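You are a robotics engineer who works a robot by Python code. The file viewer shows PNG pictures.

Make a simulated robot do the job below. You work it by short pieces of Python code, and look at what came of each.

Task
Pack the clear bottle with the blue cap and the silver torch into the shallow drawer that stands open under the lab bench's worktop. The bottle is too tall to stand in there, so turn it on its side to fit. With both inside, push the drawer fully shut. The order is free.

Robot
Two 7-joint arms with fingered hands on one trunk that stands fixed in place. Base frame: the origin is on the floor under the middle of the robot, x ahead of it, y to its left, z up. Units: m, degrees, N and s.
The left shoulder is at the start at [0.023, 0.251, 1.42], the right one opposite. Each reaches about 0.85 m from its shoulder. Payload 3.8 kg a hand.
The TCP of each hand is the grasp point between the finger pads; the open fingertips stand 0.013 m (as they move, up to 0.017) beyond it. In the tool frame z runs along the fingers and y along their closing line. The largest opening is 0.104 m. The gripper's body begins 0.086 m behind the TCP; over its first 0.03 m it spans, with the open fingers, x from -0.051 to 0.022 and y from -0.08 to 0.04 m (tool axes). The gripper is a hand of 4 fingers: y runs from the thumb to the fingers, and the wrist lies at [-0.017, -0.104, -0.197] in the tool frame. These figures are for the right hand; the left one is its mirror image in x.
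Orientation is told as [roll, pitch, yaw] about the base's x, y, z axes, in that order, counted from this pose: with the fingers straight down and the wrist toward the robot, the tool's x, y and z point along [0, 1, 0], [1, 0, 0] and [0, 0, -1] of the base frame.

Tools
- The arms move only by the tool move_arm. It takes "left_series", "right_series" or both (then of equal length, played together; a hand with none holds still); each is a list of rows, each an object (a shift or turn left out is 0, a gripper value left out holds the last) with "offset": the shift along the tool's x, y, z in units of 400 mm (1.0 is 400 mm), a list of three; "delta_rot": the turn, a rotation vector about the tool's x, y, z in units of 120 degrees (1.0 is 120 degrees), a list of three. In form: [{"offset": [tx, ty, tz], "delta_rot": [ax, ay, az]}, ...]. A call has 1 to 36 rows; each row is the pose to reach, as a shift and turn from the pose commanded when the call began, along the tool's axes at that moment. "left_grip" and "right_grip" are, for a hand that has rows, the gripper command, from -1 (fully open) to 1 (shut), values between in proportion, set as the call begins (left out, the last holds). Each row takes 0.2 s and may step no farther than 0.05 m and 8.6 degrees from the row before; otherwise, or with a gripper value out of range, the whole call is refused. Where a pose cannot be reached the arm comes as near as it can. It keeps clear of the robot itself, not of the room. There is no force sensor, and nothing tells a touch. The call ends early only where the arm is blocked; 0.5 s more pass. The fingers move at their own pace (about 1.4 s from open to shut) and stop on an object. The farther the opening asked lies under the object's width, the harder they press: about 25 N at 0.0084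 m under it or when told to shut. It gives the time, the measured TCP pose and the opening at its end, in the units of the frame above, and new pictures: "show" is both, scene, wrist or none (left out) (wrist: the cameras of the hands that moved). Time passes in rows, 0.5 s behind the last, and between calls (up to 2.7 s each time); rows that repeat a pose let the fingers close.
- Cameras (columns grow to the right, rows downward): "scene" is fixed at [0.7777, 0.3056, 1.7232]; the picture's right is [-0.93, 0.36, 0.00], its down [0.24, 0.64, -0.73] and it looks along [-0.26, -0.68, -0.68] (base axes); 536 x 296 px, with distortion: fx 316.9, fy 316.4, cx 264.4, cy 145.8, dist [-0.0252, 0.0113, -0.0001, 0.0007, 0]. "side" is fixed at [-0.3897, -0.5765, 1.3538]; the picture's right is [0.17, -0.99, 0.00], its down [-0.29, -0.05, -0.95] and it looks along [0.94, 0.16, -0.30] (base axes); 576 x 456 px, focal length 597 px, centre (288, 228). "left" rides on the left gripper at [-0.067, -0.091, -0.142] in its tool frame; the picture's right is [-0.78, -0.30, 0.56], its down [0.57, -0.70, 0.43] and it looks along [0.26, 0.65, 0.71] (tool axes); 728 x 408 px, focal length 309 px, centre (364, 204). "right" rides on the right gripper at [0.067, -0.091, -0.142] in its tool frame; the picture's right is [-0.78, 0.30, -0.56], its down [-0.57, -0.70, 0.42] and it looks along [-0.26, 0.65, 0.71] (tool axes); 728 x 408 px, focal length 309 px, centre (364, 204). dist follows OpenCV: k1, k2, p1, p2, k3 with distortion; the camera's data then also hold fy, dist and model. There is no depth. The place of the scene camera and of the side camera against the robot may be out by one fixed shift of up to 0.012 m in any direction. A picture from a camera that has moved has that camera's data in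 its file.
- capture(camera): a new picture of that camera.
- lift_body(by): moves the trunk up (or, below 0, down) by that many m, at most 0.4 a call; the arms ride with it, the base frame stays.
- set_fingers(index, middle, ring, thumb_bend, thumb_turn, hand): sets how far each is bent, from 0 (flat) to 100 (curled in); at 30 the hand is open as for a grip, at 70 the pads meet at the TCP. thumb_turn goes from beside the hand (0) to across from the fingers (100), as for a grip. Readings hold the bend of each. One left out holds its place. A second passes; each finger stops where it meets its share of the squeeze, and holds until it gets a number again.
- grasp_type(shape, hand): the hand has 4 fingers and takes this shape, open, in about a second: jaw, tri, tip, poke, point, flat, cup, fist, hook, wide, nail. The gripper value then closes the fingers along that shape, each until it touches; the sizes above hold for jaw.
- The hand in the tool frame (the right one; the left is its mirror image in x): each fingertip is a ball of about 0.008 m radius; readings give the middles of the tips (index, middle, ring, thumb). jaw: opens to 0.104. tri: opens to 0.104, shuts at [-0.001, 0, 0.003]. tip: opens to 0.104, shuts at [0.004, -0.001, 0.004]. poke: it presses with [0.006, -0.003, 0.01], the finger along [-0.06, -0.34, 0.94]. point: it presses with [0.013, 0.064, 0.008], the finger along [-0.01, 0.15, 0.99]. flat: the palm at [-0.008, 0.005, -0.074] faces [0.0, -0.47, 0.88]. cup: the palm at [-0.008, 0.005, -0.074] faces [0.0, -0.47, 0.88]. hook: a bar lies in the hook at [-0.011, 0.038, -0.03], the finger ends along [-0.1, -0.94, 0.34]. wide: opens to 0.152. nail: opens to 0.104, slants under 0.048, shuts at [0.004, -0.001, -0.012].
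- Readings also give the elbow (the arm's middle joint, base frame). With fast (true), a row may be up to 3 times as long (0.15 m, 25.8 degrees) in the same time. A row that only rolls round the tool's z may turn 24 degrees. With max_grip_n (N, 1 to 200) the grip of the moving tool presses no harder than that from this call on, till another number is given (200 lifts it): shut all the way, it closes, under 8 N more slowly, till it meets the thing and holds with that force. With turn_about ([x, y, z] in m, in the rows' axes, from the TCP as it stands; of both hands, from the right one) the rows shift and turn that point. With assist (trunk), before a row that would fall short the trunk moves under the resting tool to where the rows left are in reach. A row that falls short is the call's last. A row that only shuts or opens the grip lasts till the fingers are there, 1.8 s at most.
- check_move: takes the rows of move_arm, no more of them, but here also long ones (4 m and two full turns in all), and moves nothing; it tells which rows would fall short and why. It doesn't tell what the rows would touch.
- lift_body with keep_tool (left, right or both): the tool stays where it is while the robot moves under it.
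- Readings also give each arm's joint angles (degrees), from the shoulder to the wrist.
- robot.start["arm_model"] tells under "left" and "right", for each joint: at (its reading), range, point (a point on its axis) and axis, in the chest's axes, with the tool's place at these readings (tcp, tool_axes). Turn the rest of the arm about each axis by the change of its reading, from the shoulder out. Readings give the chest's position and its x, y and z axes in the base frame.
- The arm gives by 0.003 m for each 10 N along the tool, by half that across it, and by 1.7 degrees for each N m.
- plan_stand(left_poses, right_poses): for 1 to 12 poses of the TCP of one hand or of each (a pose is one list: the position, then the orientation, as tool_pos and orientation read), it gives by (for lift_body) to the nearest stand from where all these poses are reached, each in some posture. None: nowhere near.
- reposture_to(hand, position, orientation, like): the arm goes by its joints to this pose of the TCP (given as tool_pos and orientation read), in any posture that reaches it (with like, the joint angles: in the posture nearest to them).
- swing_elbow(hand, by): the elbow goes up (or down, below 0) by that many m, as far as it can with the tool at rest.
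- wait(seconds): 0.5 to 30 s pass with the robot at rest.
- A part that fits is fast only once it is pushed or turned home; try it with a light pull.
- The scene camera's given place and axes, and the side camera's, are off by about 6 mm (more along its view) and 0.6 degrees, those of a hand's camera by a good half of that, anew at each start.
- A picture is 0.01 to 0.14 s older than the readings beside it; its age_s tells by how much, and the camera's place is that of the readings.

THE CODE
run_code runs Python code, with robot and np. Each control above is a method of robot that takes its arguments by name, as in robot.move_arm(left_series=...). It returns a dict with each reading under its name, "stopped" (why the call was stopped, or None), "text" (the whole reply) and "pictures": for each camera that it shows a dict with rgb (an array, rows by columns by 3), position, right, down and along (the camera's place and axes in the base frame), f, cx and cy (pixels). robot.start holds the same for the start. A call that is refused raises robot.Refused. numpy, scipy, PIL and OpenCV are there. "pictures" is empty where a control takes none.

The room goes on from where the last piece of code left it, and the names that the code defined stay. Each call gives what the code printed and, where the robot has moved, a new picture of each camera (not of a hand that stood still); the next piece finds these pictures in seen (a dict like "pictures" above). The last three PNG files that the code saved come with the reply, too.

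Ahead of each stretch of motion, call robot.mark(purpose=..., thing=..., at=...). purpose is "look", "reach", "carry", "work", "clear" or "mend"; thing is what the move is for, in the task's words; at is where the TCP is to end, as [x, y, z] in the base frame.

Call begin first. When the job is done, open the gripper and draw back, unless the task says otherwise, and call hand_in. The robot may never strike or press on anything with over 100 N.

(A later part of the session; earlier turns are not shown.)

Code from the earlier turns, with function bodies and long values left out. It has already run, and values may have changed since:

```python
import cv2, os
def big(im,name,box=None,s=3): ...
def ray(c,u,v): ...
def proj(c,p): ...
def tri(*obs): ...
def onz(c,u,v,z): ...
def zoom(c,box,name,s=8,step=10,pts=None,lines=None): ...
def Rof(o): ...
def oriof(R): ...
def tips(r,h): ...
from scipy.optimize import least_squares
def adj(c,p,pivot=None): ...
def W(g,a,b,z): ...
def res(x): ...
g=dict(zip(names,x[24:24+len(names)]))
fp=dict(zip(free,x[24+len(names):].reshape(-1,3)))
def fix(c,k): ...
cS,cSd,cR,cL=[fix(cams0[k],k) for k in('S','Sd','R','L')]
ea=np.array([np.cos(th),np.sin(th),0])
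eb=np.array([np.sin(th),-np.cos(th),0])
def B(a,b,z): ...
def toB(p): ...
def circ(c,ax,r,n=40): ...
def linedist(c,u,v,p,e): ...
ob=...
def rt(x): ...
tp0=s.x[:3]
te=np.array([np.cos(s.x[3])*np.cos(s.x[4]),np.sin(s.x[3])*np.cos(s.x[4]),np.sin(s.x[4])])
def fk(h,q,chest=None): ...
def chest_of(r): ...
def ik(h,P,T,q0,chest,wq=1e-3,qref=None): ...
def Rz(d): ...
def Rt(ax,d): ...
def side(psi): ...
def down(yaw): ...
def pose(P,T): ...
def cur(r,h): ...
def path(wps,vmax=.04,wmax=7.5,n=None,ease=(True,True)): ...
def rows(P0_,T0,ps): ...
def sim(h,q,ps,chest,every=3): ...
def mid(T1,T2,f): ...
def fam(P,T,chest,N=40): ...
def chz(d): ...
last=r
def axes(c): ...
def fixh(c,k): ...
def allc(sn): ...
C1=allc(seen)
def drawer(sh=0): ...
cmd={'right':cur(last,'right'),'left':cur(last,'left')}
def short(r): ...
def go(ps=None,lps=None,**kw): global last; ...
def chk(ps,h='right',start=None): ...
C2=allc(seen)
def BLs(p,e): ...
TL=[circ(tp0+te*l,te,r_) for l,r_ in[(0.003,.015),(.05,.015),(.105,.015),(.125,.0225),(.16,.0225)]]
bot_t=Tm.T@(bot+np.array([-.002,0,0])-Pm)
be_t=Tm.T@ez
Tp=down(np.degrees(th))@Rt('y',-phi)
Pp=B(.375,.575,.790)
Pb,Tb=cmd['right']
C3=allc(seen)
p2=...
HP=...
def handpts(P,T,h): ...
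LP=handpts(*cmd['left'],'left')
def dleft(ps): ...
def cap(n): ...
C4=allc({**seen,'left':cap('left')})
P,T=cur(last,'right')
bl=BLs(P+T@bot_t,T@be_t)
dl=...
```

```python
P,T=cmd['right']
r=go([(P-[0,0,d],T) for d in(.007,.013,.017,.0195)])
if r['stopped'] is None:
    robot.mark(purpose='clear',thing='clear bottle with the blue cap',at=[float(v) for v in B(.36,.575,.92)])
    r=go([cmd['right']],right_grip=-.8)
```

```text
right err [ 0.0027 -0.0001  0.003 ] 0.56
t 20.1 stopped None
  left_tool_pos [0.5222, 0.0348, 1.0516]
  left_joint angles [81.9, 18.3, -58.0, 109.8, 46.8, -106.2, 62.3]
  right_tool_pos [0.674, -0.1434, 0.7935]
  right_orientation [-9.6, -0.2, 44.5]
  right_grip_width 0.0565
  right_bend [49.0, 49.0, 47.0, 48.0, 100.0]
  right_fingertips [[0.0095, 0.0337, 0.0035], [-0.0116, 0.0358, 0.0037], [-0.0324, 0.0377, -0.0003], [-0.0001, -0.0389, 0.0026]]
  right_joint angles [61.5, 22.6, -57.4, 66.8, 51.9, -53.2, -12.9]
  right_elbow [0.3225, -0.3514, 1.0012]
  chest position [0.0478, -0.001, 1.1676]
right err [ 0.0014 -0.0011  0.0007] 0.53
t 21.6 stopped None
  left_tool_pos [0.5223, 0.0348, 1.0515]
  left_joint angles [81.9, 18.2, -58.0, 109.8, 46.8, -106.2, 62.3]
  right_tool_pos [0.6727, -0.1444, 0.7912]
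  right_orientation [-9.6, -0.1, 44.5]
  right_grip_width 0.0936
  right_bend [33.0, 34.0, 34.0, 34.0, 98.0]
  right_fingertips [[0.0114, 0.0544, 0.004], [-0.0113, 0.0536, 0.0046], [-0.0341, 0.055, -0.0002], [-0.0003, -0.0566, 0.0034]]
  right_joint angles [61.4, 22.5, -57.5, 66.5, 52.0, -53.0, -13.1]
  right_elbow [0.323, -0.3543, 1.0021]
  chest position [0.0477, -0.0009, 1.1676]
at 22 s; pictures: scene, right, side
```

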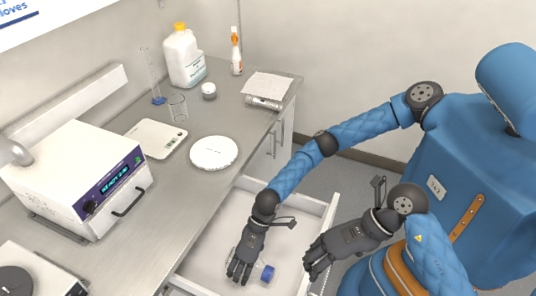

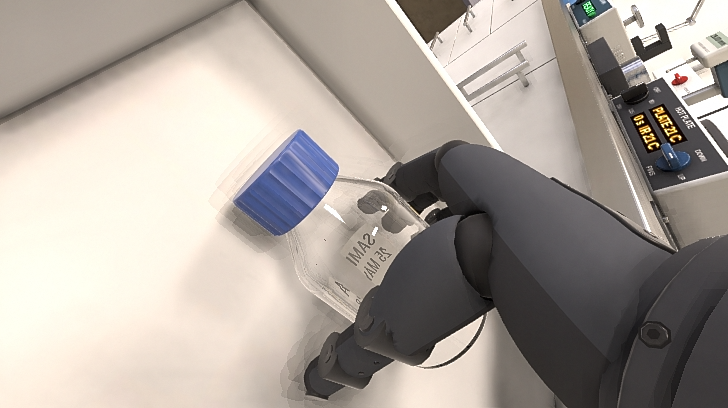

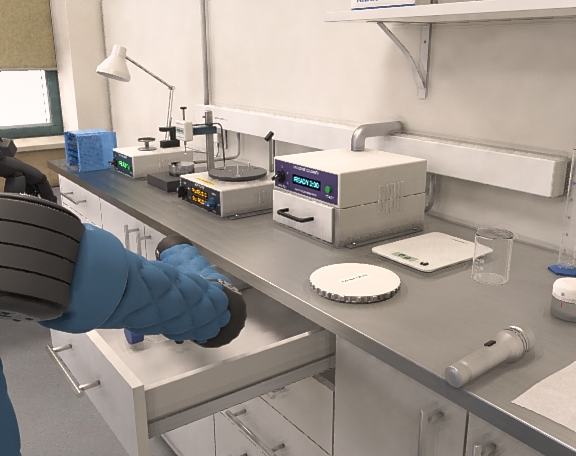

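```python
C5=allc({**seen,'left':cap('left')})
def blue(c):
    im=c['rgb'].astype(int);m=((im[...,2]-im[...,0])>35)&((im[...,2]-im[...,1])>22);return m.astype(np.uint8)
def capcontour(c,p):
    m=blue(c);n,lab,stt,cen=cv2.connectedComponentsWithStats(m);uv=proj(c,p)
    i=1+np.argmin([np.linalg.norm(cen[j]-uv)+(1e3 if stt[j,4]<30 else 0) for j in range(1,n)])
    pts=np.argwhere(lab==i)[:,::-1].astype(float);return pts
dirs=np.array([[np.cos(t),np.sin(t)] for t in np.linspace(0,2*np.pi,16,endpoint=False)])
def fitcap(cl,p,e,zfix=None):
    sup=[(capcontour(c,p)@dirs.T).max(0)+.4 for c in cl]
    def f(x):
        ee=np.array([np.cos(x[3])*np.cos(x[4]),np.sin(x[3])*np.cos(x[4]),np.sin(x[4])])
        pts=np.vstack([circ(x[:3]+ee*s,ee,.0235) for s in(-.0125,.0125)])
        r=np.concatenate([(proj(c,pts)@dirs.T).max(0)-s for c,s in zip(cl,sup)])
        return np.r_[r,x[4]/.03,[] if zfix is None else[(x[2]-zfix)/.0005]]
    s=least_squares(f,np.r_[p,np.arctan2(e[1],e[0]),0.],loss='soft_l1');x=s.x
    return x[:3],np.degrees(x[3:]),np.sqrt(np.mean(s.fun**2))
P,T=cur(last,'right');pc=P+T@(bot_t+be_t*.126)
for CC,nm in((C4,'before'),(C5,'now')):
    c,an,e=fitcap([CC['R'],CC['L'],CC['S']],pc+([0,0,.017] if nm=='before' else 0),-eb);print(nm,toB(c),an,e)
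print([toB(t) for t in tips(last,'right')])
zoom(C5['L'],(440,80,600,240),'b.png',6,20,pts=tips(last,'right'))
```

```text
before [0.3798 0.5107 0.8159] [132.89039368  -0.81741163] 1.2210282933547536
now [0.3877 0.5107 0.7987] [133.97815392  -2.30773701] 1.334902997124225
[array([0.4297, 0.5665, 0.7854]), array([0.4287, 0.5889, 0.7886]), array([0.43  , 0.6106, 0.7972]), array([0.3186, 0.5772, 0.7878])]
at 22 s; pictures: b.png
```

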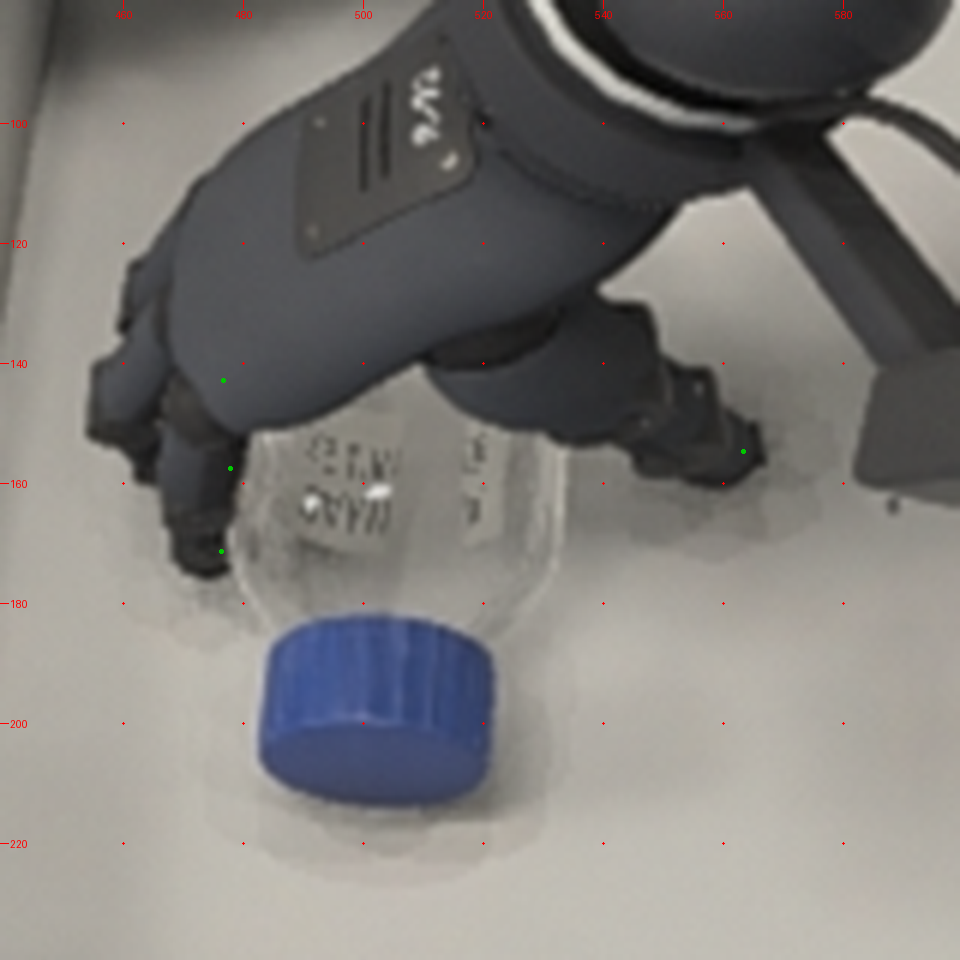

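```python
Tt=down(48)@Rt('y',-12)
Pt=tp0+te*.07;Pt[2]=.930
P,T=cmd['right']
pa=[(P+ea*.003+[0,0,.002],T),(P+ea*.007+[0,0,.010],T),(P+ea*.009+[0,0,.028],T),(P+ea*.009+[0,0,.055],T)]
pb=path([pa[-1],(B(.35,.575,.915),T),(B(.2,.60,.975),T),(B(-.08,.70,1.005),Tt),(Pt+[0,0,.06],Tt)],vmax=.045,ease=(False,True))
p3=pa+pb
print(len(p3),dleft(p3));sim('right',last['right_joint angles'],p3+[(Pt,Tt)],chest_of(last),4)
for P_,T_ in p3[3:]:
    hp=handpts(P_,T_,'right');print(toB(P_),(hp[:4]@eb).max().round(3),hp[:,2].min().round(3))
chk(p3+[(Pt,Tt)])
print('towel',[toB(onz(cS,u,v,.911)) for u,v in((240,91.5),(281,100.3))],toB(Pt))
```

```text
22 0.18343534352675425
0 [ 0.673 -0.141  0.793] [ 62.  22. -58.  65.  52. -53. -14.] el [ 0.33 -0.35  1.  ] d 0.554 err 0.0 0.0
4 [ 0.666 -0.147  0.887] [ 68.  27. -55.  77.  55. -64.  -9.] el [ 0.33 -0.37  1.04] d 0.524 err 0.0 0.0
8 [ 0.575 -0.268  0.971] [ 65.  52. -46. 103.  69. -73.  -8.] el [ 0.26 -0.49  1.07] d 0.432 err 0.0 0.0
12 [ 0.49  -0.422  0.997] [ 53.  83. -38. 108.  95. -62. -29.] el [ 0.12 -0.57  1.15] d 0.413 err 0.0 0.0
16 [ 0.425 -0.589  1.004] [ 54. 101. -50.  88. 126. -61. -70.] el [ 0.05 -0.57  1.21] d 0.486 err 0.0 0.0
20 [ 0.392 -0.722  0.991] [ 58.  90. -46.  51. 124. -82. -93.] el [ 0.09 -0.57  1.17] d 0.586 err 0.0 0.0
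22 [ 0.391 -0.729  0.93 ] [  51.   88.  -51.   47.  132.  -76. -101.] el [ 0.1  -0.57  1.15] d 0.592 err 0.0 0.0
[0.384  0.575  0.8455] 0.614 0.846
[0.3687 0.5743 0.8874] 0.614 0.887
[0.3415 0.5755 0.9223] 0.615 0.922
[0.303  0.58   0.9443] 0.619 0.944
[0.2617 0.5868 0.9598] 0.626 0.96
[0.2193 0.5954 0.9711] 0.635 0.971
[0.1767 0.6061 0.9791] 0.645 0.979
[0.1342 0.6181 0.9861] 0.657 0.986
[0.0919 0.6311 0.9921] 0.669 0.992
[0.0498 0.6453 0.9972] 0.682 0.997
[0.0081 0.6609 1.0012] 0.697 1.001
[-0.0331  0.6779  1.0038] 0.713 1.004
[-0.0736  0.6968  1.005 ] 0.732 1.005
[-0.1133  0.7173  1.0043] 0.753 1.004
[-0.1522  0.7391  1.0016] 0.774 1.002
[-0.1903  0.7621  0.9973] 0.797 0.997
[-0.2164  0.7789  0.9935] 0.814 0.993
[-0.2311  0.7888  0.991 ] 0.824 0.991
[-0.2365  0.7926  0.99  ] 0.828 0.99
every row is in reach
right fingertips at the last pose, as now bent (base frame): [[0.419, -0.68, 0.924], [0.435, -0.696, 0.928], [0.451, -0.71, 0.937], [0.353, -0.77, 0.927]]
towel [array([-0.2944,  0.9496,  0.911 ]), array([-0.305 ,  0.7516,  0.911 ])] [-0.2365  0.7926  0.93  ]
at 22 s; pictures: scene, side
```

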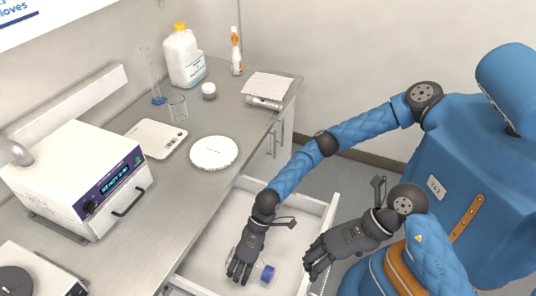

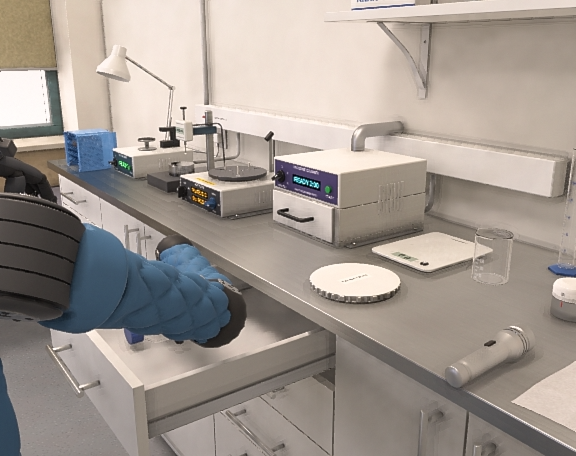

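```python
robot.mark(purpose='reach',thing='silver torch',at=[float(v) for v in Pt])
r=go(p3,right_grip=-1,show='both')
C6=allc({**r['pictures'],'left':cap('left')})
zoom(C6['R'],(100,100,560,408),'a.png',3,20,lines=TL,pts=[fp['sw']])
zoom(C6['Sd'],(400,230,576,410),'b.png',6,10,lines=TL,pts=tips(last,'right'))
```

```text
right err [-0.0013  0.0002  0.0011] 0.33
t 26.9 stopped None
  left_tool_pos [0.5224, 0.0353, 1.0513]
  left_joint angles [81.3, 18.4, -58.3, 109.6, 46.5, -105.6, 62.1]
  right_tool_pos [0.3898, -0.7286, 0.9911]
  right_orientation [-11.9, 0.1, 47.7]
  right_grip_width 0.1039
  right_bend [30.0, 30.0, 30.0, 34.0, 98.0]
  right_fingertips [[0.0124, 0.0586, 0.0029], [-0.0113, 0.0602, 0.0036], [-0.035, 0.0601, 0.0006], [-0.0003, -0.0601, 0.0004]]
  right_joint angles [53.3, 90.2, -42.5, 50.2, 124.0, -81.8, -93.3]
  right_elbow [0.0913, -0.5708, 1.171]
  chest position [0.0459, -0.0017, 1.17]
Traceback (most recent call last):
  File "code27", line 6, in <module>
    zoom(C6['Sd'],(400,230,576,410),'b.png',6,10,lines=TL,pts=tips(last,'right'))
         ~~^^^^^^
KeyError: 'Sd'
at 27 s; pictures: scene, right, side, a.png
```

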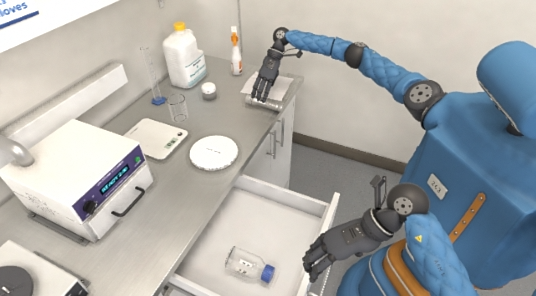

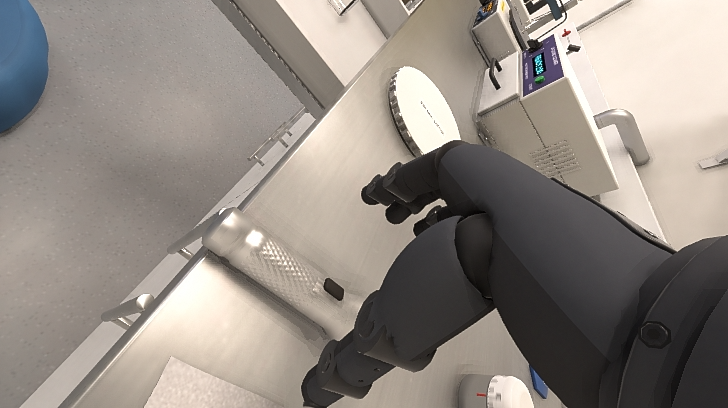

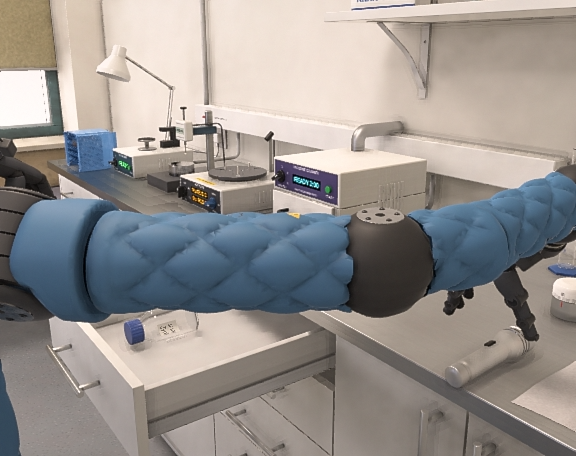

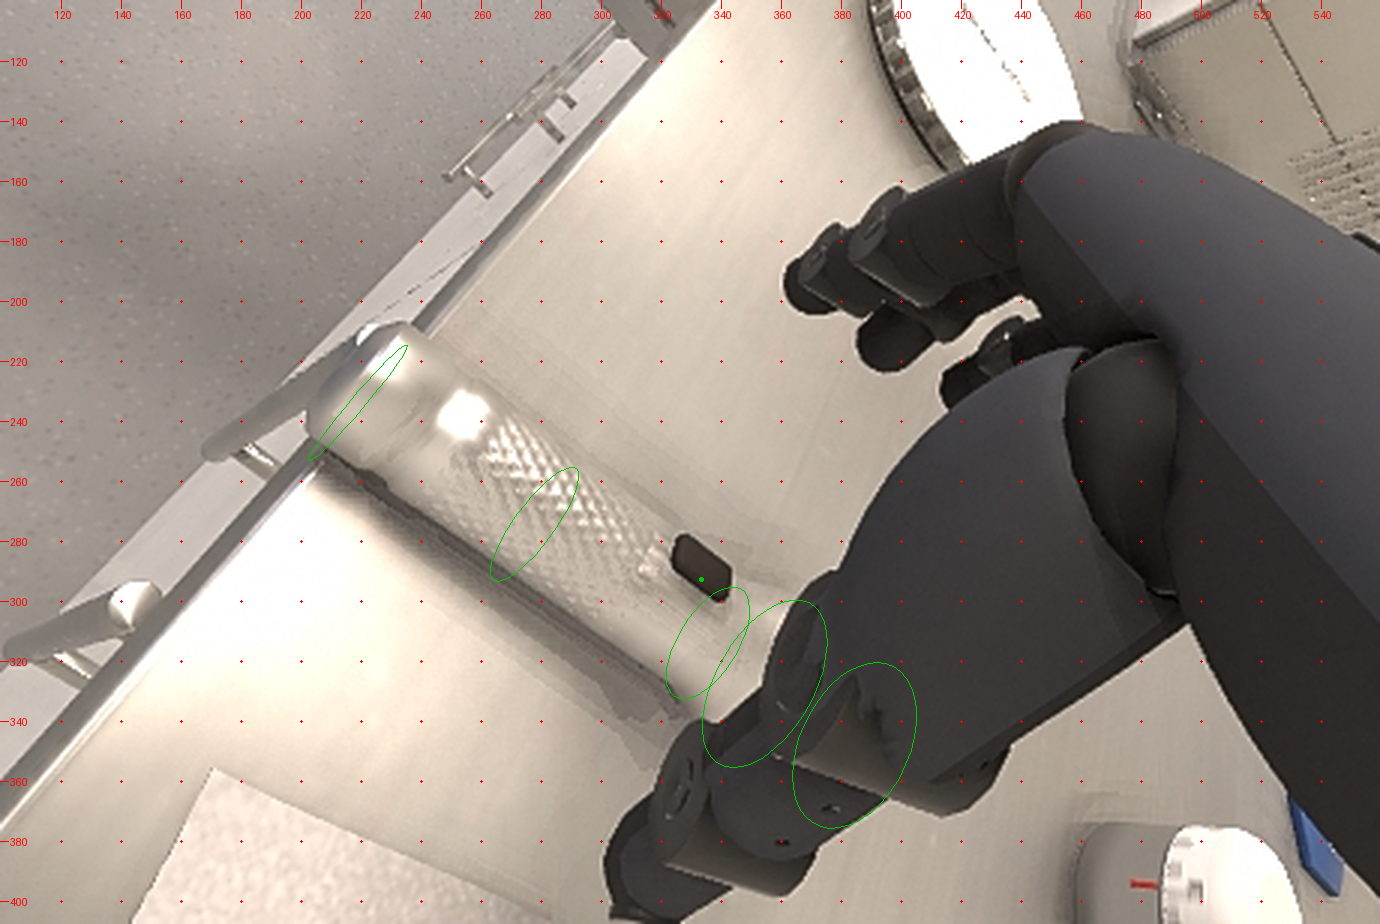

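```python
C6=allc({**seen,'left':cap('left')})
sw,e=tri((C2['R'],588.5,94.7),(C6['R'],333.7,288.8),(cSd,489.5,342.3),(cR,486.7,353.5));print(sw,e,fp['sw'],tri((C2['R'],588.5,94.7),(C6['R'],333.7,288.8)))
ob2=[(C2['R'],600,81.7),(C2['R'],700,85.3),(C2['R'],600,133.5),(C2['R'],700,153),(C6['R'],234,272),(C6['R'],322,327),(C6['R'],270,234),(C6['R'],320,271.5)]
def rt2(x):
    p=x[:3];e=np.array([np.cos(x[3])*np.cos(x[4]),np.sin(x[3])*np.cos(x[4]),np.sin(x[4])])
    r=[(linedist(c,u,v,p,e)-x[5])/.0007 for c,u,v in ob2]+[(linedist(c,u,v,p,e)-x[5])/.002 for c,u,v in [(cSd,)+o[1:] for o in ob[:4]]]
    r+=[((sw-p)@e-.0875)/.001,(x[4]-.05)/.02];return r
s=least_squares(rt2,np.r_[tp0,-.73,.05,.015]);print(s.x,np.degrees(s.x[3:5]),np.round(s.fun,1))
tp1=s.x[:3];te1=np.array([np.cos(s.x[3])*np.cos(s.x[4]),np.sin(s.x[3])*np.cos(s.x[4]),np.sin(s.x[4])]);print(tp1+te1*.07,Pt)
c,an,e=fitcap([C6['L'],C6['S'],C6['Sd']],B(.388,.51,.799),-eb);print('bottle cap',toB(c),an,e)
```

```text
[ 0.4063 -0.7351  0.944 ] [0.0002, 0.0014, 0.0014, 0.0005] [ 0.40659162 -0.73638253  0.94342343] (array([ 0.4063, -0.7338,  0.9448]), [0.0001, 0.0001])
[ 0.33953391 -0.68023301  0.92322061 -0.73375225  0.06535319  0.01538858] [-42.0409073    3.74446213] [ 0.1 -0.8 -1.  -0.1  1.  -0.5  1.3  0.7 -0.9 -2.   0.2  0.7 -0.   0.8]
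[ 0.39140961 -0.72700921  0.92779208] [ 0.39111409 -0.72879354  0.93      ]
bottle cap [0.3863 0.5129 0.7993] [130.54536814 -10.072893  ] 1.6957596350597293
at 27 s; pictures: none, as the robot has not moved
```

```python
Pt=tp1+te1*.069;Pt[2]=.9295
p=path([cmd['right'],(Pt,Tt)],vmax=.018);print(len(p))
r=go(p,right_grip=-.25)
if r['stopped'] is None:
    r=go([cmd['right']],right_grip=1,max_grip_n=16)
```

```text
6
right err [-0.0025  0.0009 -0.0008] 0.32
t 28.6 stopped None
  left_tool_pos [0.5225, 0.0353, 1.0514]
  left_joint angles [81.4, 18.4, -58.3, 109.6, 46.5, -105.6, 62.1]
  right_tool_pos [0.3882, -0.7254, 0.9287]
  right_orientation [-11.9, 0.0, 47.7]
  right_grip_width 0.0606
  right_bend [48.0, 47.0, 45.0, 46.0, 100.0]
  right_fingertips [[0.0094, 0.0363, 0.004], [-0.0111, 0.0379, 0.0044], [-0.033, 0.0397, 0.0001], [0.0005, -0.0375, 0.004]]
  right_joint angles [45.2, 90.5, -49.5, 51.3, 135.4, -72.4, -100.2]
  right_elbow [0.0856, -0.5755, 1.1673]
  chest position [0.0459, -0.0016, 1.17]
right err [-0.0023  0.0009 -0.0008] 0.22
t 30.9 stopped None
  left_tool_pos [0.5225, 0.0353, 1.0513]
  left_joint angles [81.4, 18.4, -58.3, 109.6, 46.5, -105.7, 62.1]
  right_tool_pos [0.3884, -0.7254, 0.9287]
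  right_orientation [-11.9, 0.0, 47.8]
  right_grip_width 0.0226
  right_bend [63.0, 62.0, 64.0, 60.0, 100.0]
  right_fingertips [[0.0084, 0.0181, 0.0042], [-0.0107, 0.0181, 0.004], [-0.0312, 0.0167, -0.0001], [0.0008, -0.022, 0.0027]]
  right_joint angles [45.2, 90.5, -49.5, 51.4, 135.5, -72.4, -100.2]
  right_elbow [0.0856, -0.5755, 1.1673]
  chest position [0.0459, -0.0016, 1.17]
at 31 s; pictures: scene, right, side
```

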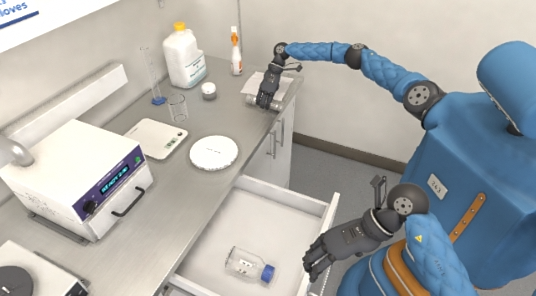

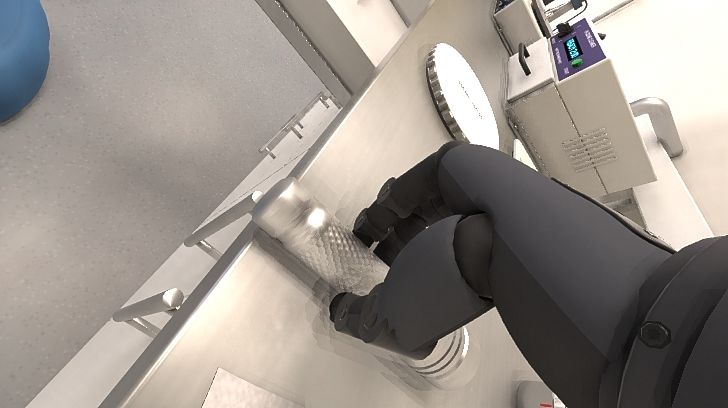

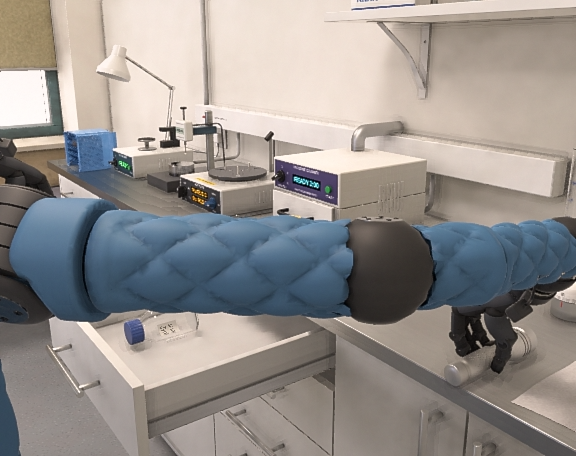

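```python
C7=allc(seen)
def TLs(p,e): return [circ(p+e*l,e,r_) for l,r_ in[(0.003,.0158),(.05,.015),(.105,.015),(.125,.0225),(.16,.0225)]]
zoom(C7['R'],(220,150,500,408),'a.png',4,20,lines=TLs(tp1,te1),pts=tips(last,'right'))
zoom(C7['Sd'],(430,290,560,400),'b.png',8,10,lines=TLs(tp1,te1),pts=tips(last,'right'))
Pm,Tm=cur(last,'right');t_t=Tm.T@(tp1-Pm);te_t=Tm.T@te1;print(t_t,te_t)
Tq=Rz(-3)@Tt
Pq=B(.225,.585,.9287-.9085+.7645)
p4=path([cmd['right'],(Pt+[-.002,.003,.04],Tt),(B(-.10,.71,1.0),Tt),(B(.12,.61,.97),Tq),(B(.215,.587,.89),Tq),(Pq+[0,0,.018],Tq)],vmax=.038)
print(len(p4),dleft(p4));sim('right',last['right_joint angles'],p4,chest_of(last),4)
for P_,T_ in p4:
    pts=np.vstack(TLs(P_+T_@t_t,T_@te_t));hp=handpts(P_,T_,'right');print(toB(P_),'low',pts[:,2].min().round(3),'b',(pts@eb).min().round(3),(pts@eb).max().round(3),'cam',toB(hp[-1]),'body',toB(hp[5]))
chk(p4)
```

```text
[ 0.06623969  0.00063555 -0.00835916] [-0.98988285  0.00277076  0.14186002]
21 0.2748644002850427
0 [ 0.39  -0.726  0.944] [ 48.  89. -47.  49. 131. -76. -99.] el [ 0.09 -0.57  1.16] d 0.588 err 0.0 0.0
4 [ 0.415 -0.623  0.997] [ 49. 101. -48.  81. 131. -62. -78.] el [ 0.05 -0.57  1.21] d 0.509 err 0.0 0.0
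8 [ 0.459 -0.486  0.995] [ 46.  96. -40. 104. 110. -54. -46.] el [ 0.07 -0.57  1.19] d 0.427 err 0.0 0.0
12 [ 0.512 -0.354  0.972] [ 54.  72. -41. 113.  79. -64. -14.] el [ 0.16 -0.55  1.11] d 0.393 err 0.0 0.0
16 [ 0.567 -0.263  0.883] [ 54.  52. -50. 104.  60. -62.  -7.] el [ 0.23 -0.49  1.04] d 0.429 err 0.0 0.0
20 [ 0.572 -0.256  0.803] [ 48.  48. -53.  97.  54. -53.  -9.] el [ 0.23 -0.48  1.01] d 0.456 err 0.0 0.0
[-0.2356  0.7895  0.9439] low 0.923 b 0.725 0.884 cam [-0.3318  0.6996  1.0689] body [-0.296   0.7846  1.0546]
[-0.2341  0.7867  0.9707] low 0.95 b 0.722 0.882 cam [-0.3302  0.6968  1.0957] body [-0.2944  0.7818  1.0814]
[-0.2071  0.77    0.9864] low 0.965 b 0.705 0.865 cam [-0.3032  0.6801  1.1113] body [-0.2675  0.7651  1.0971]
[-0.1764  0.7522  0.9933] low 0.972 b 0.687 0.847 cam [-0.2725  0.6623  1.1182] body [-0.2368  0.7474  1.104 ]
[-0.1452  0.7346  0.9975] low 0.976 b 0.67 0.829 cam [-0.2413  0.6447  1.1224] body [-0.2056  0.7297  1.1082]
[-0.1136  0.7173  0.9997] low 0.979 b 0.652 0.812 cam [-0.2097  0.6274  1.1247] body [-0.174   0.7124  1.1104]
[-0.0817  0.7005  0.9997] low 0.979 b 0.636 0.795 cam [-0.1777  0.6105  1.1247] body [-0.142   0.6955  1.1105]
[-0.0495  0.6841  0.9982] low 0.977 b 0.619 0.779 cam [-0.145   0.5935  1.1231] body [-0.1098  0.6788  1.1089]
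[-0.0172  0.6682  0.9953] low 0.974 b 0.603 0.763 cam [-0.1118  0.5767  1.1203] body [-0.0775  0.6623  1.1061]
[0.0152 0.6529 0.9913] low 0.97 b 0.588 0.748 cam [-0.0784  0.5604  1.1163] body [-0.045   0.6463  1.102 ]
[0.0478 0.6382 0.9861] low 0.965 b 0.574 0.733 cam [-0.0448  0.5447  1.1111] body [-0.0123  0.6311  1.0968]
[0.0806 0.6246 0.9797] low 0.959 b 0.56 0.719 cam [-0.0111  0.5302  1.1046] body [0.0206 0.6168 1.0904]
[0.1136 0.6122 0.9717] low 0.951 b 0.548 0.707 cam [0.0223 0.5174 1.0967] body [0.0536 0.6042 1.0825]
[0.1459 0.6024 0.9593] low 0.938 b 0.538 0.697 cam [0.0547 0.5076 1.0843] body [0.0859 0.5944 1.07  ]
[0.1756 0.5952 0.9401] low 0.919 b 0.531 0.69 cam [0.0843 0.5004 1.0651] body [0.1156 0.5872 1.0508]
[0.2013 0.5897 0.9154] low 0.894 b 0.525 0.684 cam [0.11   0.4949 1.0404] body [0.1413 0.5817 1.0262]
[0.2165 0.5867 0.8833] low 0.862 b 0.522 0.681 cam [0.1253 0.4919 1.0083] body [0.1565 0.5787 0.994 ]
[0.2224 0.5855 0.8477] low 0.827 b 0.521 0.68 cam [0.1311 0.4907 0.9727] body [0.1624 0.5775 0.9584]
[0.2245 0.5851 0.8226] low 0.801 b 0.521 0.68 cam [0.1332 0.4903 0.9475] body [0.1645 0.5771 0.9333]
[0.225  0.585  0.8081] low 0.787 b 0.52 0.68 cam [0.1337 0.4902 0.9331] body [0.1649 0.577  0.9188]
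[0.225  0.585  0.8027] low 0.782 b 0.52 0.68 cam [0.1337 0.4902 0.9277] body [0.165  0.577  0.9134]
every row is in reach
right fingertips at the last pose, as now bent (base frame): [[0.581, -0.238, 0.797], [0.595, -0.252, 0.801], [0.606, -0.266, 0.809], [0.558, -0.271, 0.8]]
at 31 s; pictures: scene, side, a.png, b.png
```

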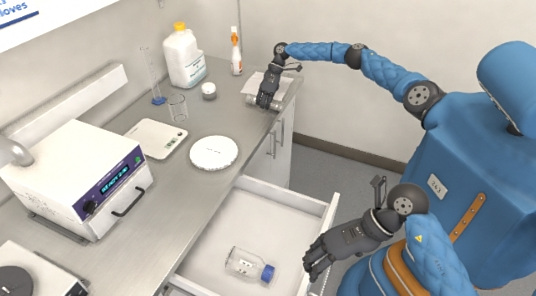

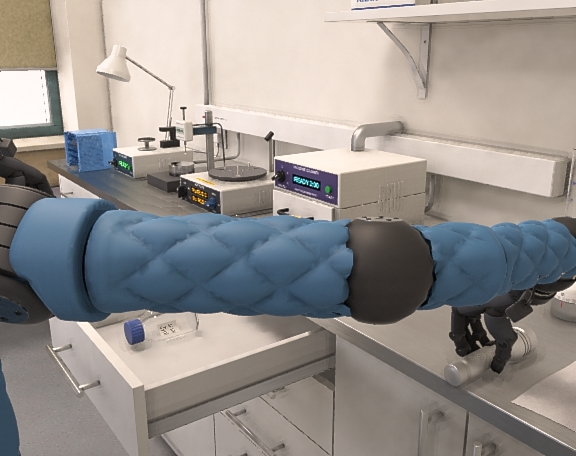

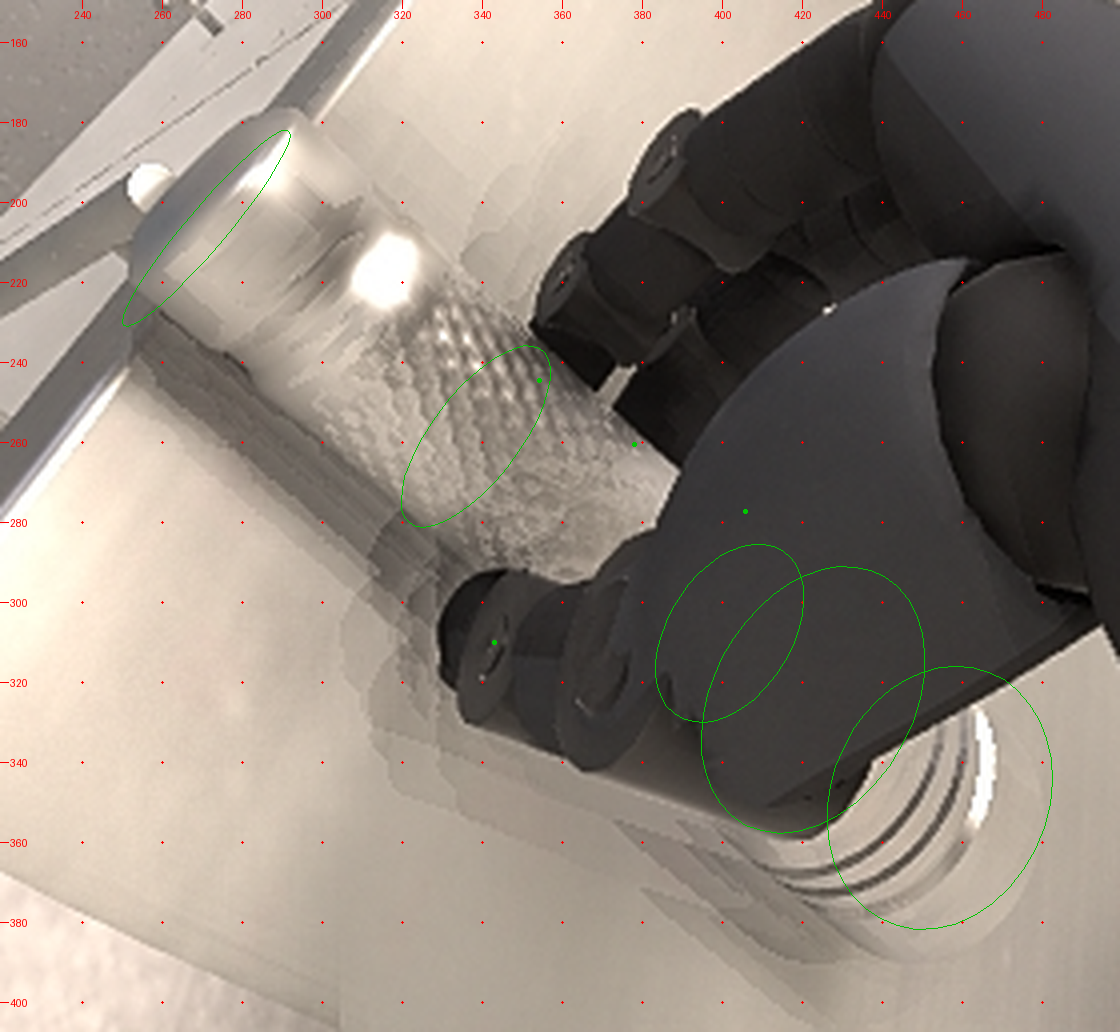

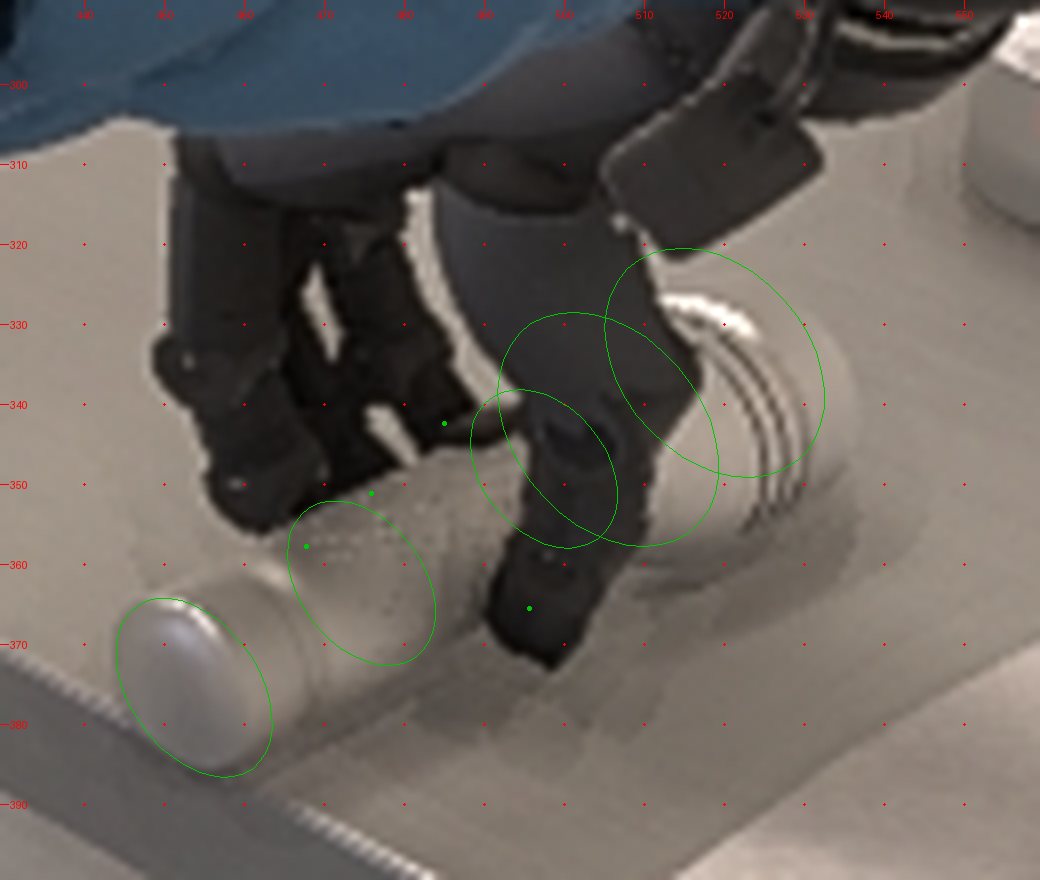

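```python
Pq=B(.225,.575,.9287-.9085+.7645)
p4=path([cmd['right'],(Pt+[-.002,.003,.04],Tt),(B(-.10,.705,1.0),Tt),(B(.12,.60,.97),Tq),(B(.215,.577,.89),Tq),(Pq+[0,0,.018],Tq)],vmax=.038)
robot.mark(purpose='carry',thing='silver torch',at=[float(v) for v in Pq])
r=go(p4)
C8=allc({n:cap(n) for n in('scene','right','left','side')})
P,T=cur(last,'right');tl_=TLs(P+T@t_t,T@te_t)
zoom(C8['R'],(220,150,500,408),'a.png',4,20,lines=tl_,pts=tips(last,'right'))
zoom(C8['L'],(480,40,728,290),'b.png',4.5,20,lines=tl_,pts=tips(last,'right'))
```

```text
right err [0.0028 0.001  0.0005] 0.36
t 36.3 stopped None
  left_tool_pos [0.5225, 0.0352, 1.0513]
  left_joint angles [81.4, 18.2, -58.3, 109.6, 46.4, -105.8, 62.3]
  right_tool_pos [0.5678, -0.2481, 0.8032]
  right_orientation [-12.0, -0.3, 44.8]
  right_grip_width 0.0209
  right_bend [63.0, 62.0, 65.0, 60.0, 100.0]
  right_fingertips [[0.0076, 0.017, 0.0047], [-0.0107, 0.0181, 0.004], [-0.0306, 0.0155, -0.0003], [-0.0003, -0.0218, 0.0034]]
  right_joint angles [43.0, 46.2, -46.0, 99.7, 49.9, -56.6, -9.1]
  right_elbow [0.2204, -0.4695, 0.9913]
  chest position [0.0464, -0.0017, 1.1718]
at 36 s; pictures: scene, right, side, a.png, b.png
```

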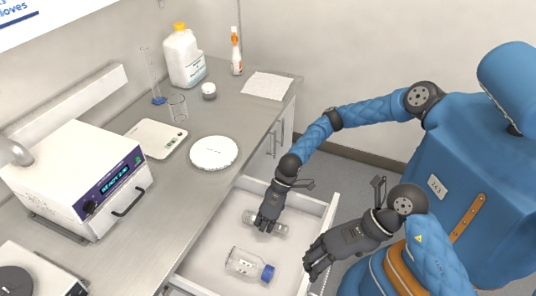

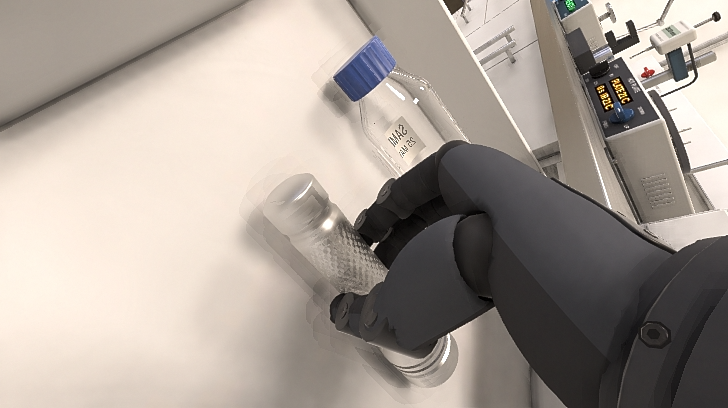

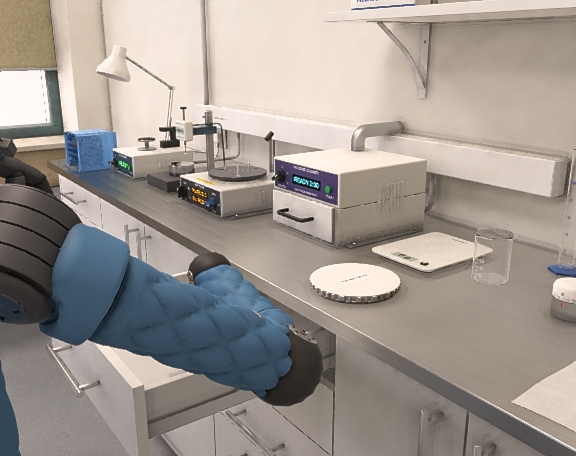

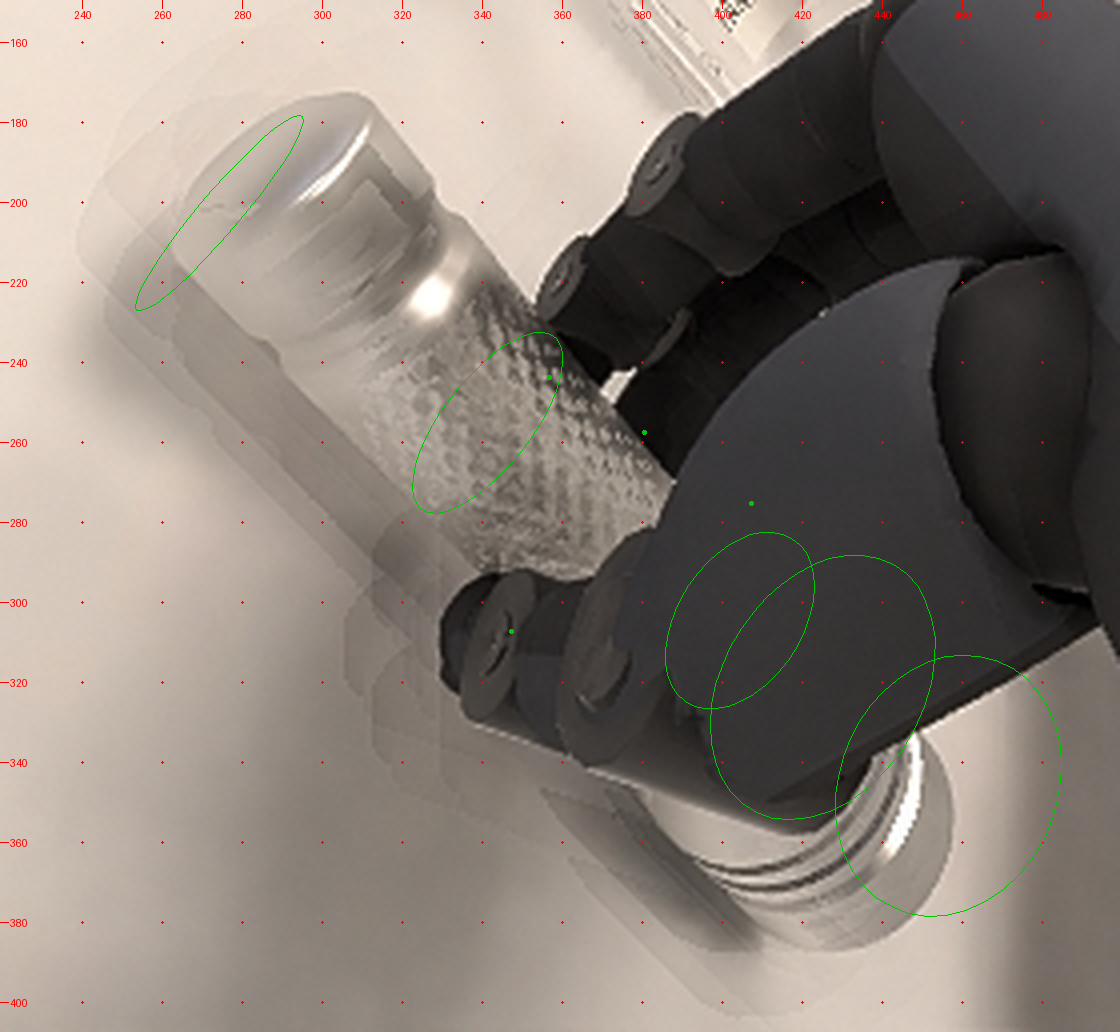

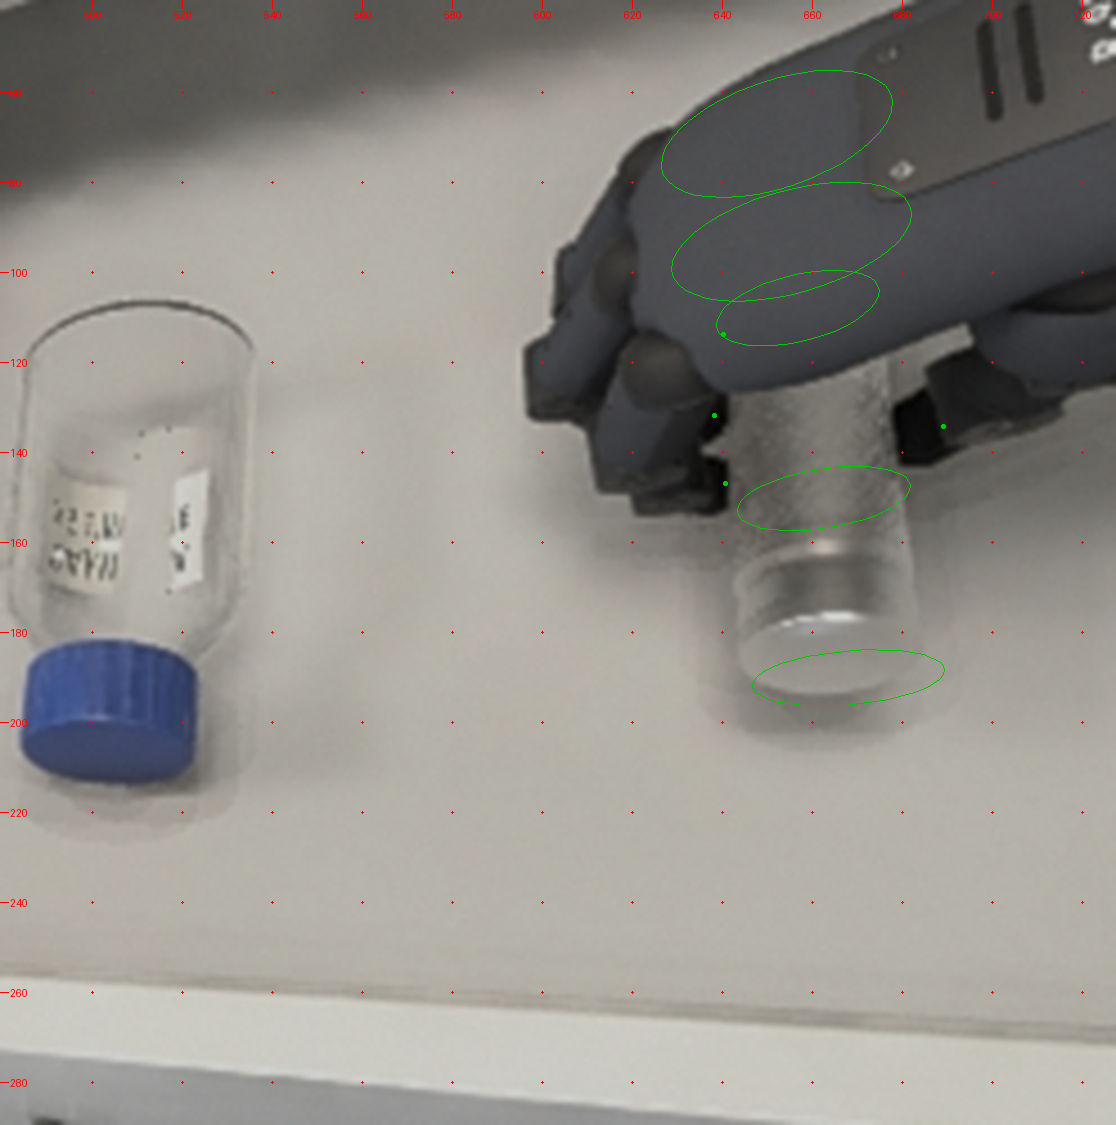

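```python
cR8,cL8=C8['R'],C8['L']
print('tail',tri((cR8,286,193),(cL8,663,185)))
ob3=[(cR8,345,217,.015),(cR8,385,267,.015),(cR8,295,250,.015),(cR8,335,288,.015),(cL8,643,150,.015),(cL8,679,150,.015),(cR8,400,372,.0225),(cR8,452,340,.0225)]
tail=tri((cR8,286,193),(cL8,663,185))[0]
def rt3(x):
    p=x[:3];e=np.array([np.cos(x[3])*np.cos(x[4]),np.sin(x[3])*np.cos(x[4]),np.sin(x[4])])
    return [(linedist(c,u,v,p,e)-r_)/.001 for c,u,v,r_ in ob3]+list((p-tail)/.002)
s=least_squares(rt3,np.r_[tail,-.78,-.1]);print(s.x,np.degrees(s.x[3:5]),np.round(s.fun,1))
tp2=s.x[:3];te2=np.array([np.cos(s.x[3])*np.cos(s.x[4]),np.sin(s.x[3])*np.cos(s.x[4]),np.sin(s.x[4])])
tl_=TLs(tp2,te2);print([round(c[:,2].min(),4) for c in tl_])
zoom(cR8,(220,150,500,408),'a.png',4,20,lines=tl_)
zoom(C8['S'],(225,190,315,250),'b.png',10,10,lines=tl_)
```

```text
tail (array([ 0.5269, -0.2008,  0.806 ]), [0.001, 0.001])
[ 0.52644908 -0.20128533  0.80634082 -0.83061613 -0.15781733] [-47.59079865  -9.04226688] [ 0.4  0.8  1.1 -0.3 -1.1 -1.  -0.2 -0.5 -0.2 -0.2  0.2]
[np.float64(0.7903), np.float64(0.7837), np.float64(0.775), np.float64(0.7645), np.float64(0.759)]
at 36 s; pictures: a.png, b.png
```

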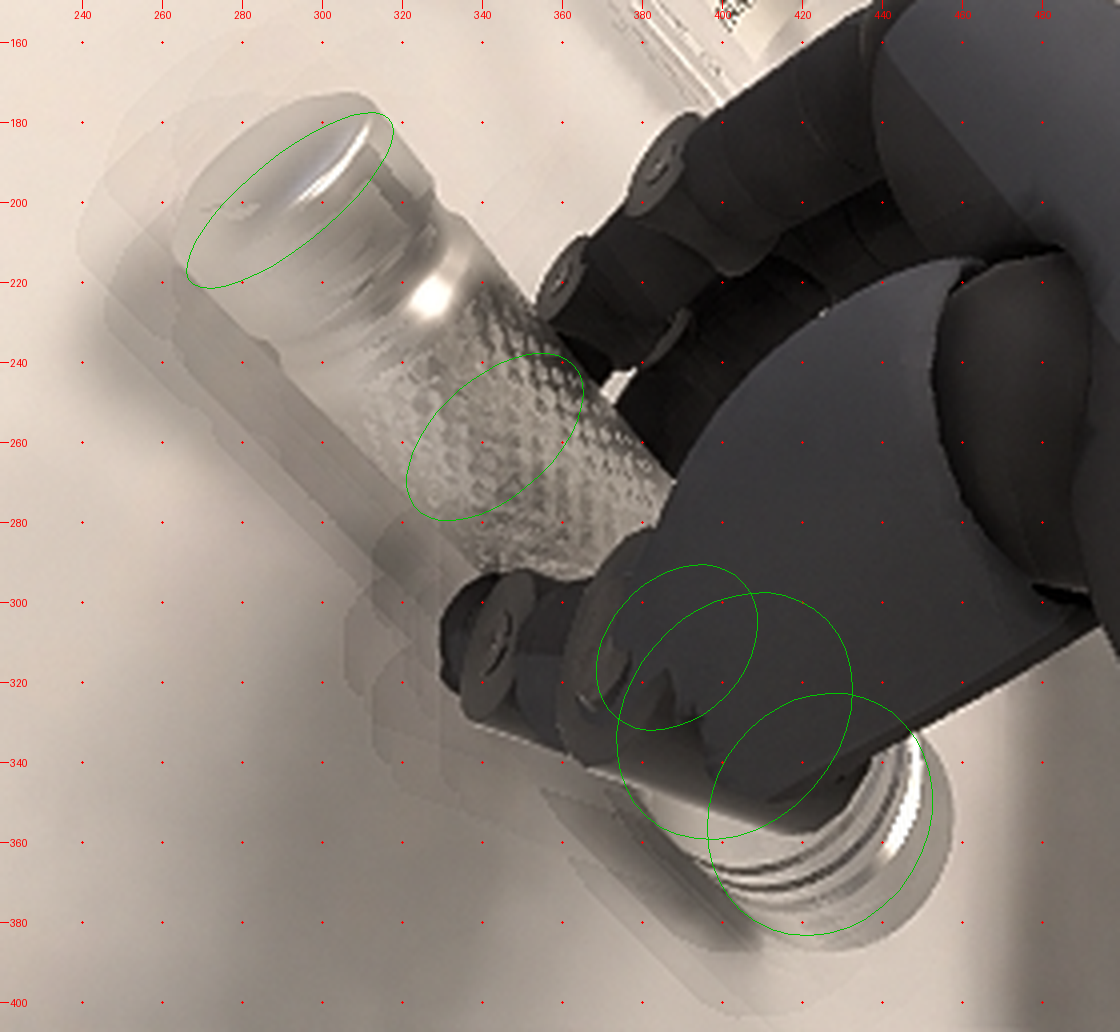

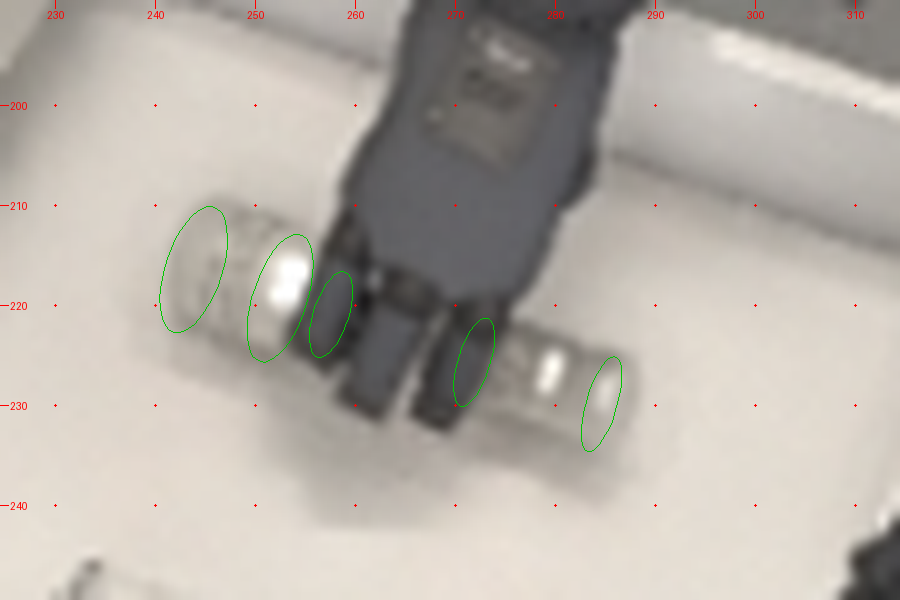

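```python
P,T=cmd['right']
p=[(P-[0,0,.014*f],T@Rt('y',-9.5*f)) for f in(.25,.55,.82,1.)]
print(toB(handpts(*p[-1],'right')[-1]));chk(p)
r=go(p)
C9=allc({n:cap(n) for n in('scene','right','left')})
zoom(C9['R'],(200,130,500,408),'a.png',3.5,20)
zoom(C9['L'],(560,80,728,240),'b.png',5,20)
```

```text
[0.1337 0.4609 0.8963]
every row is in reach
right fingertips at the last pose, as now bent (base frame): [[0.574, -0.233, 0.782], [0.588, -0.245, 0.789], [0.598, -0.259, 0.8], [0.552, -0.265, 0.786]]
right err [ 0.0027  0.0002 -0.0001] 0.57
t 37.4 stopped None
  left_tool_pos [0.5225, 0.0352, 1.0513]
  left_joint angles [81.4, 18.2, -58.3, 109.6, 46.4, -105.8, 62.2]
  right_tool_pos [0.5677, -0.2489, 0.7886]
  right_orientation [-21.1, 0.1, 44.6]
  right_grip_width 0.0209
  right_bend [63.0, 62.0, 65.0, 60.0, 100.0]
  right_fingertips [[0.0076, 0.017, 0.0047], [-0.0107, 0.0181, 0.004], [-0.0306, 0.0155, -0.0003], [-0.0003, -0.0218, 0.0034]]
  right_joint angles [40.0, 45.2, -47.8, 103.0, 35.4, -55.7, -4.6]
  right_elbow [0.2129, -0.4607, 0.9759]
  chest position [0.0463, -0.0017, 1.1718]
at 37 s; pictures: scene, right, side, a.png, b.png
```

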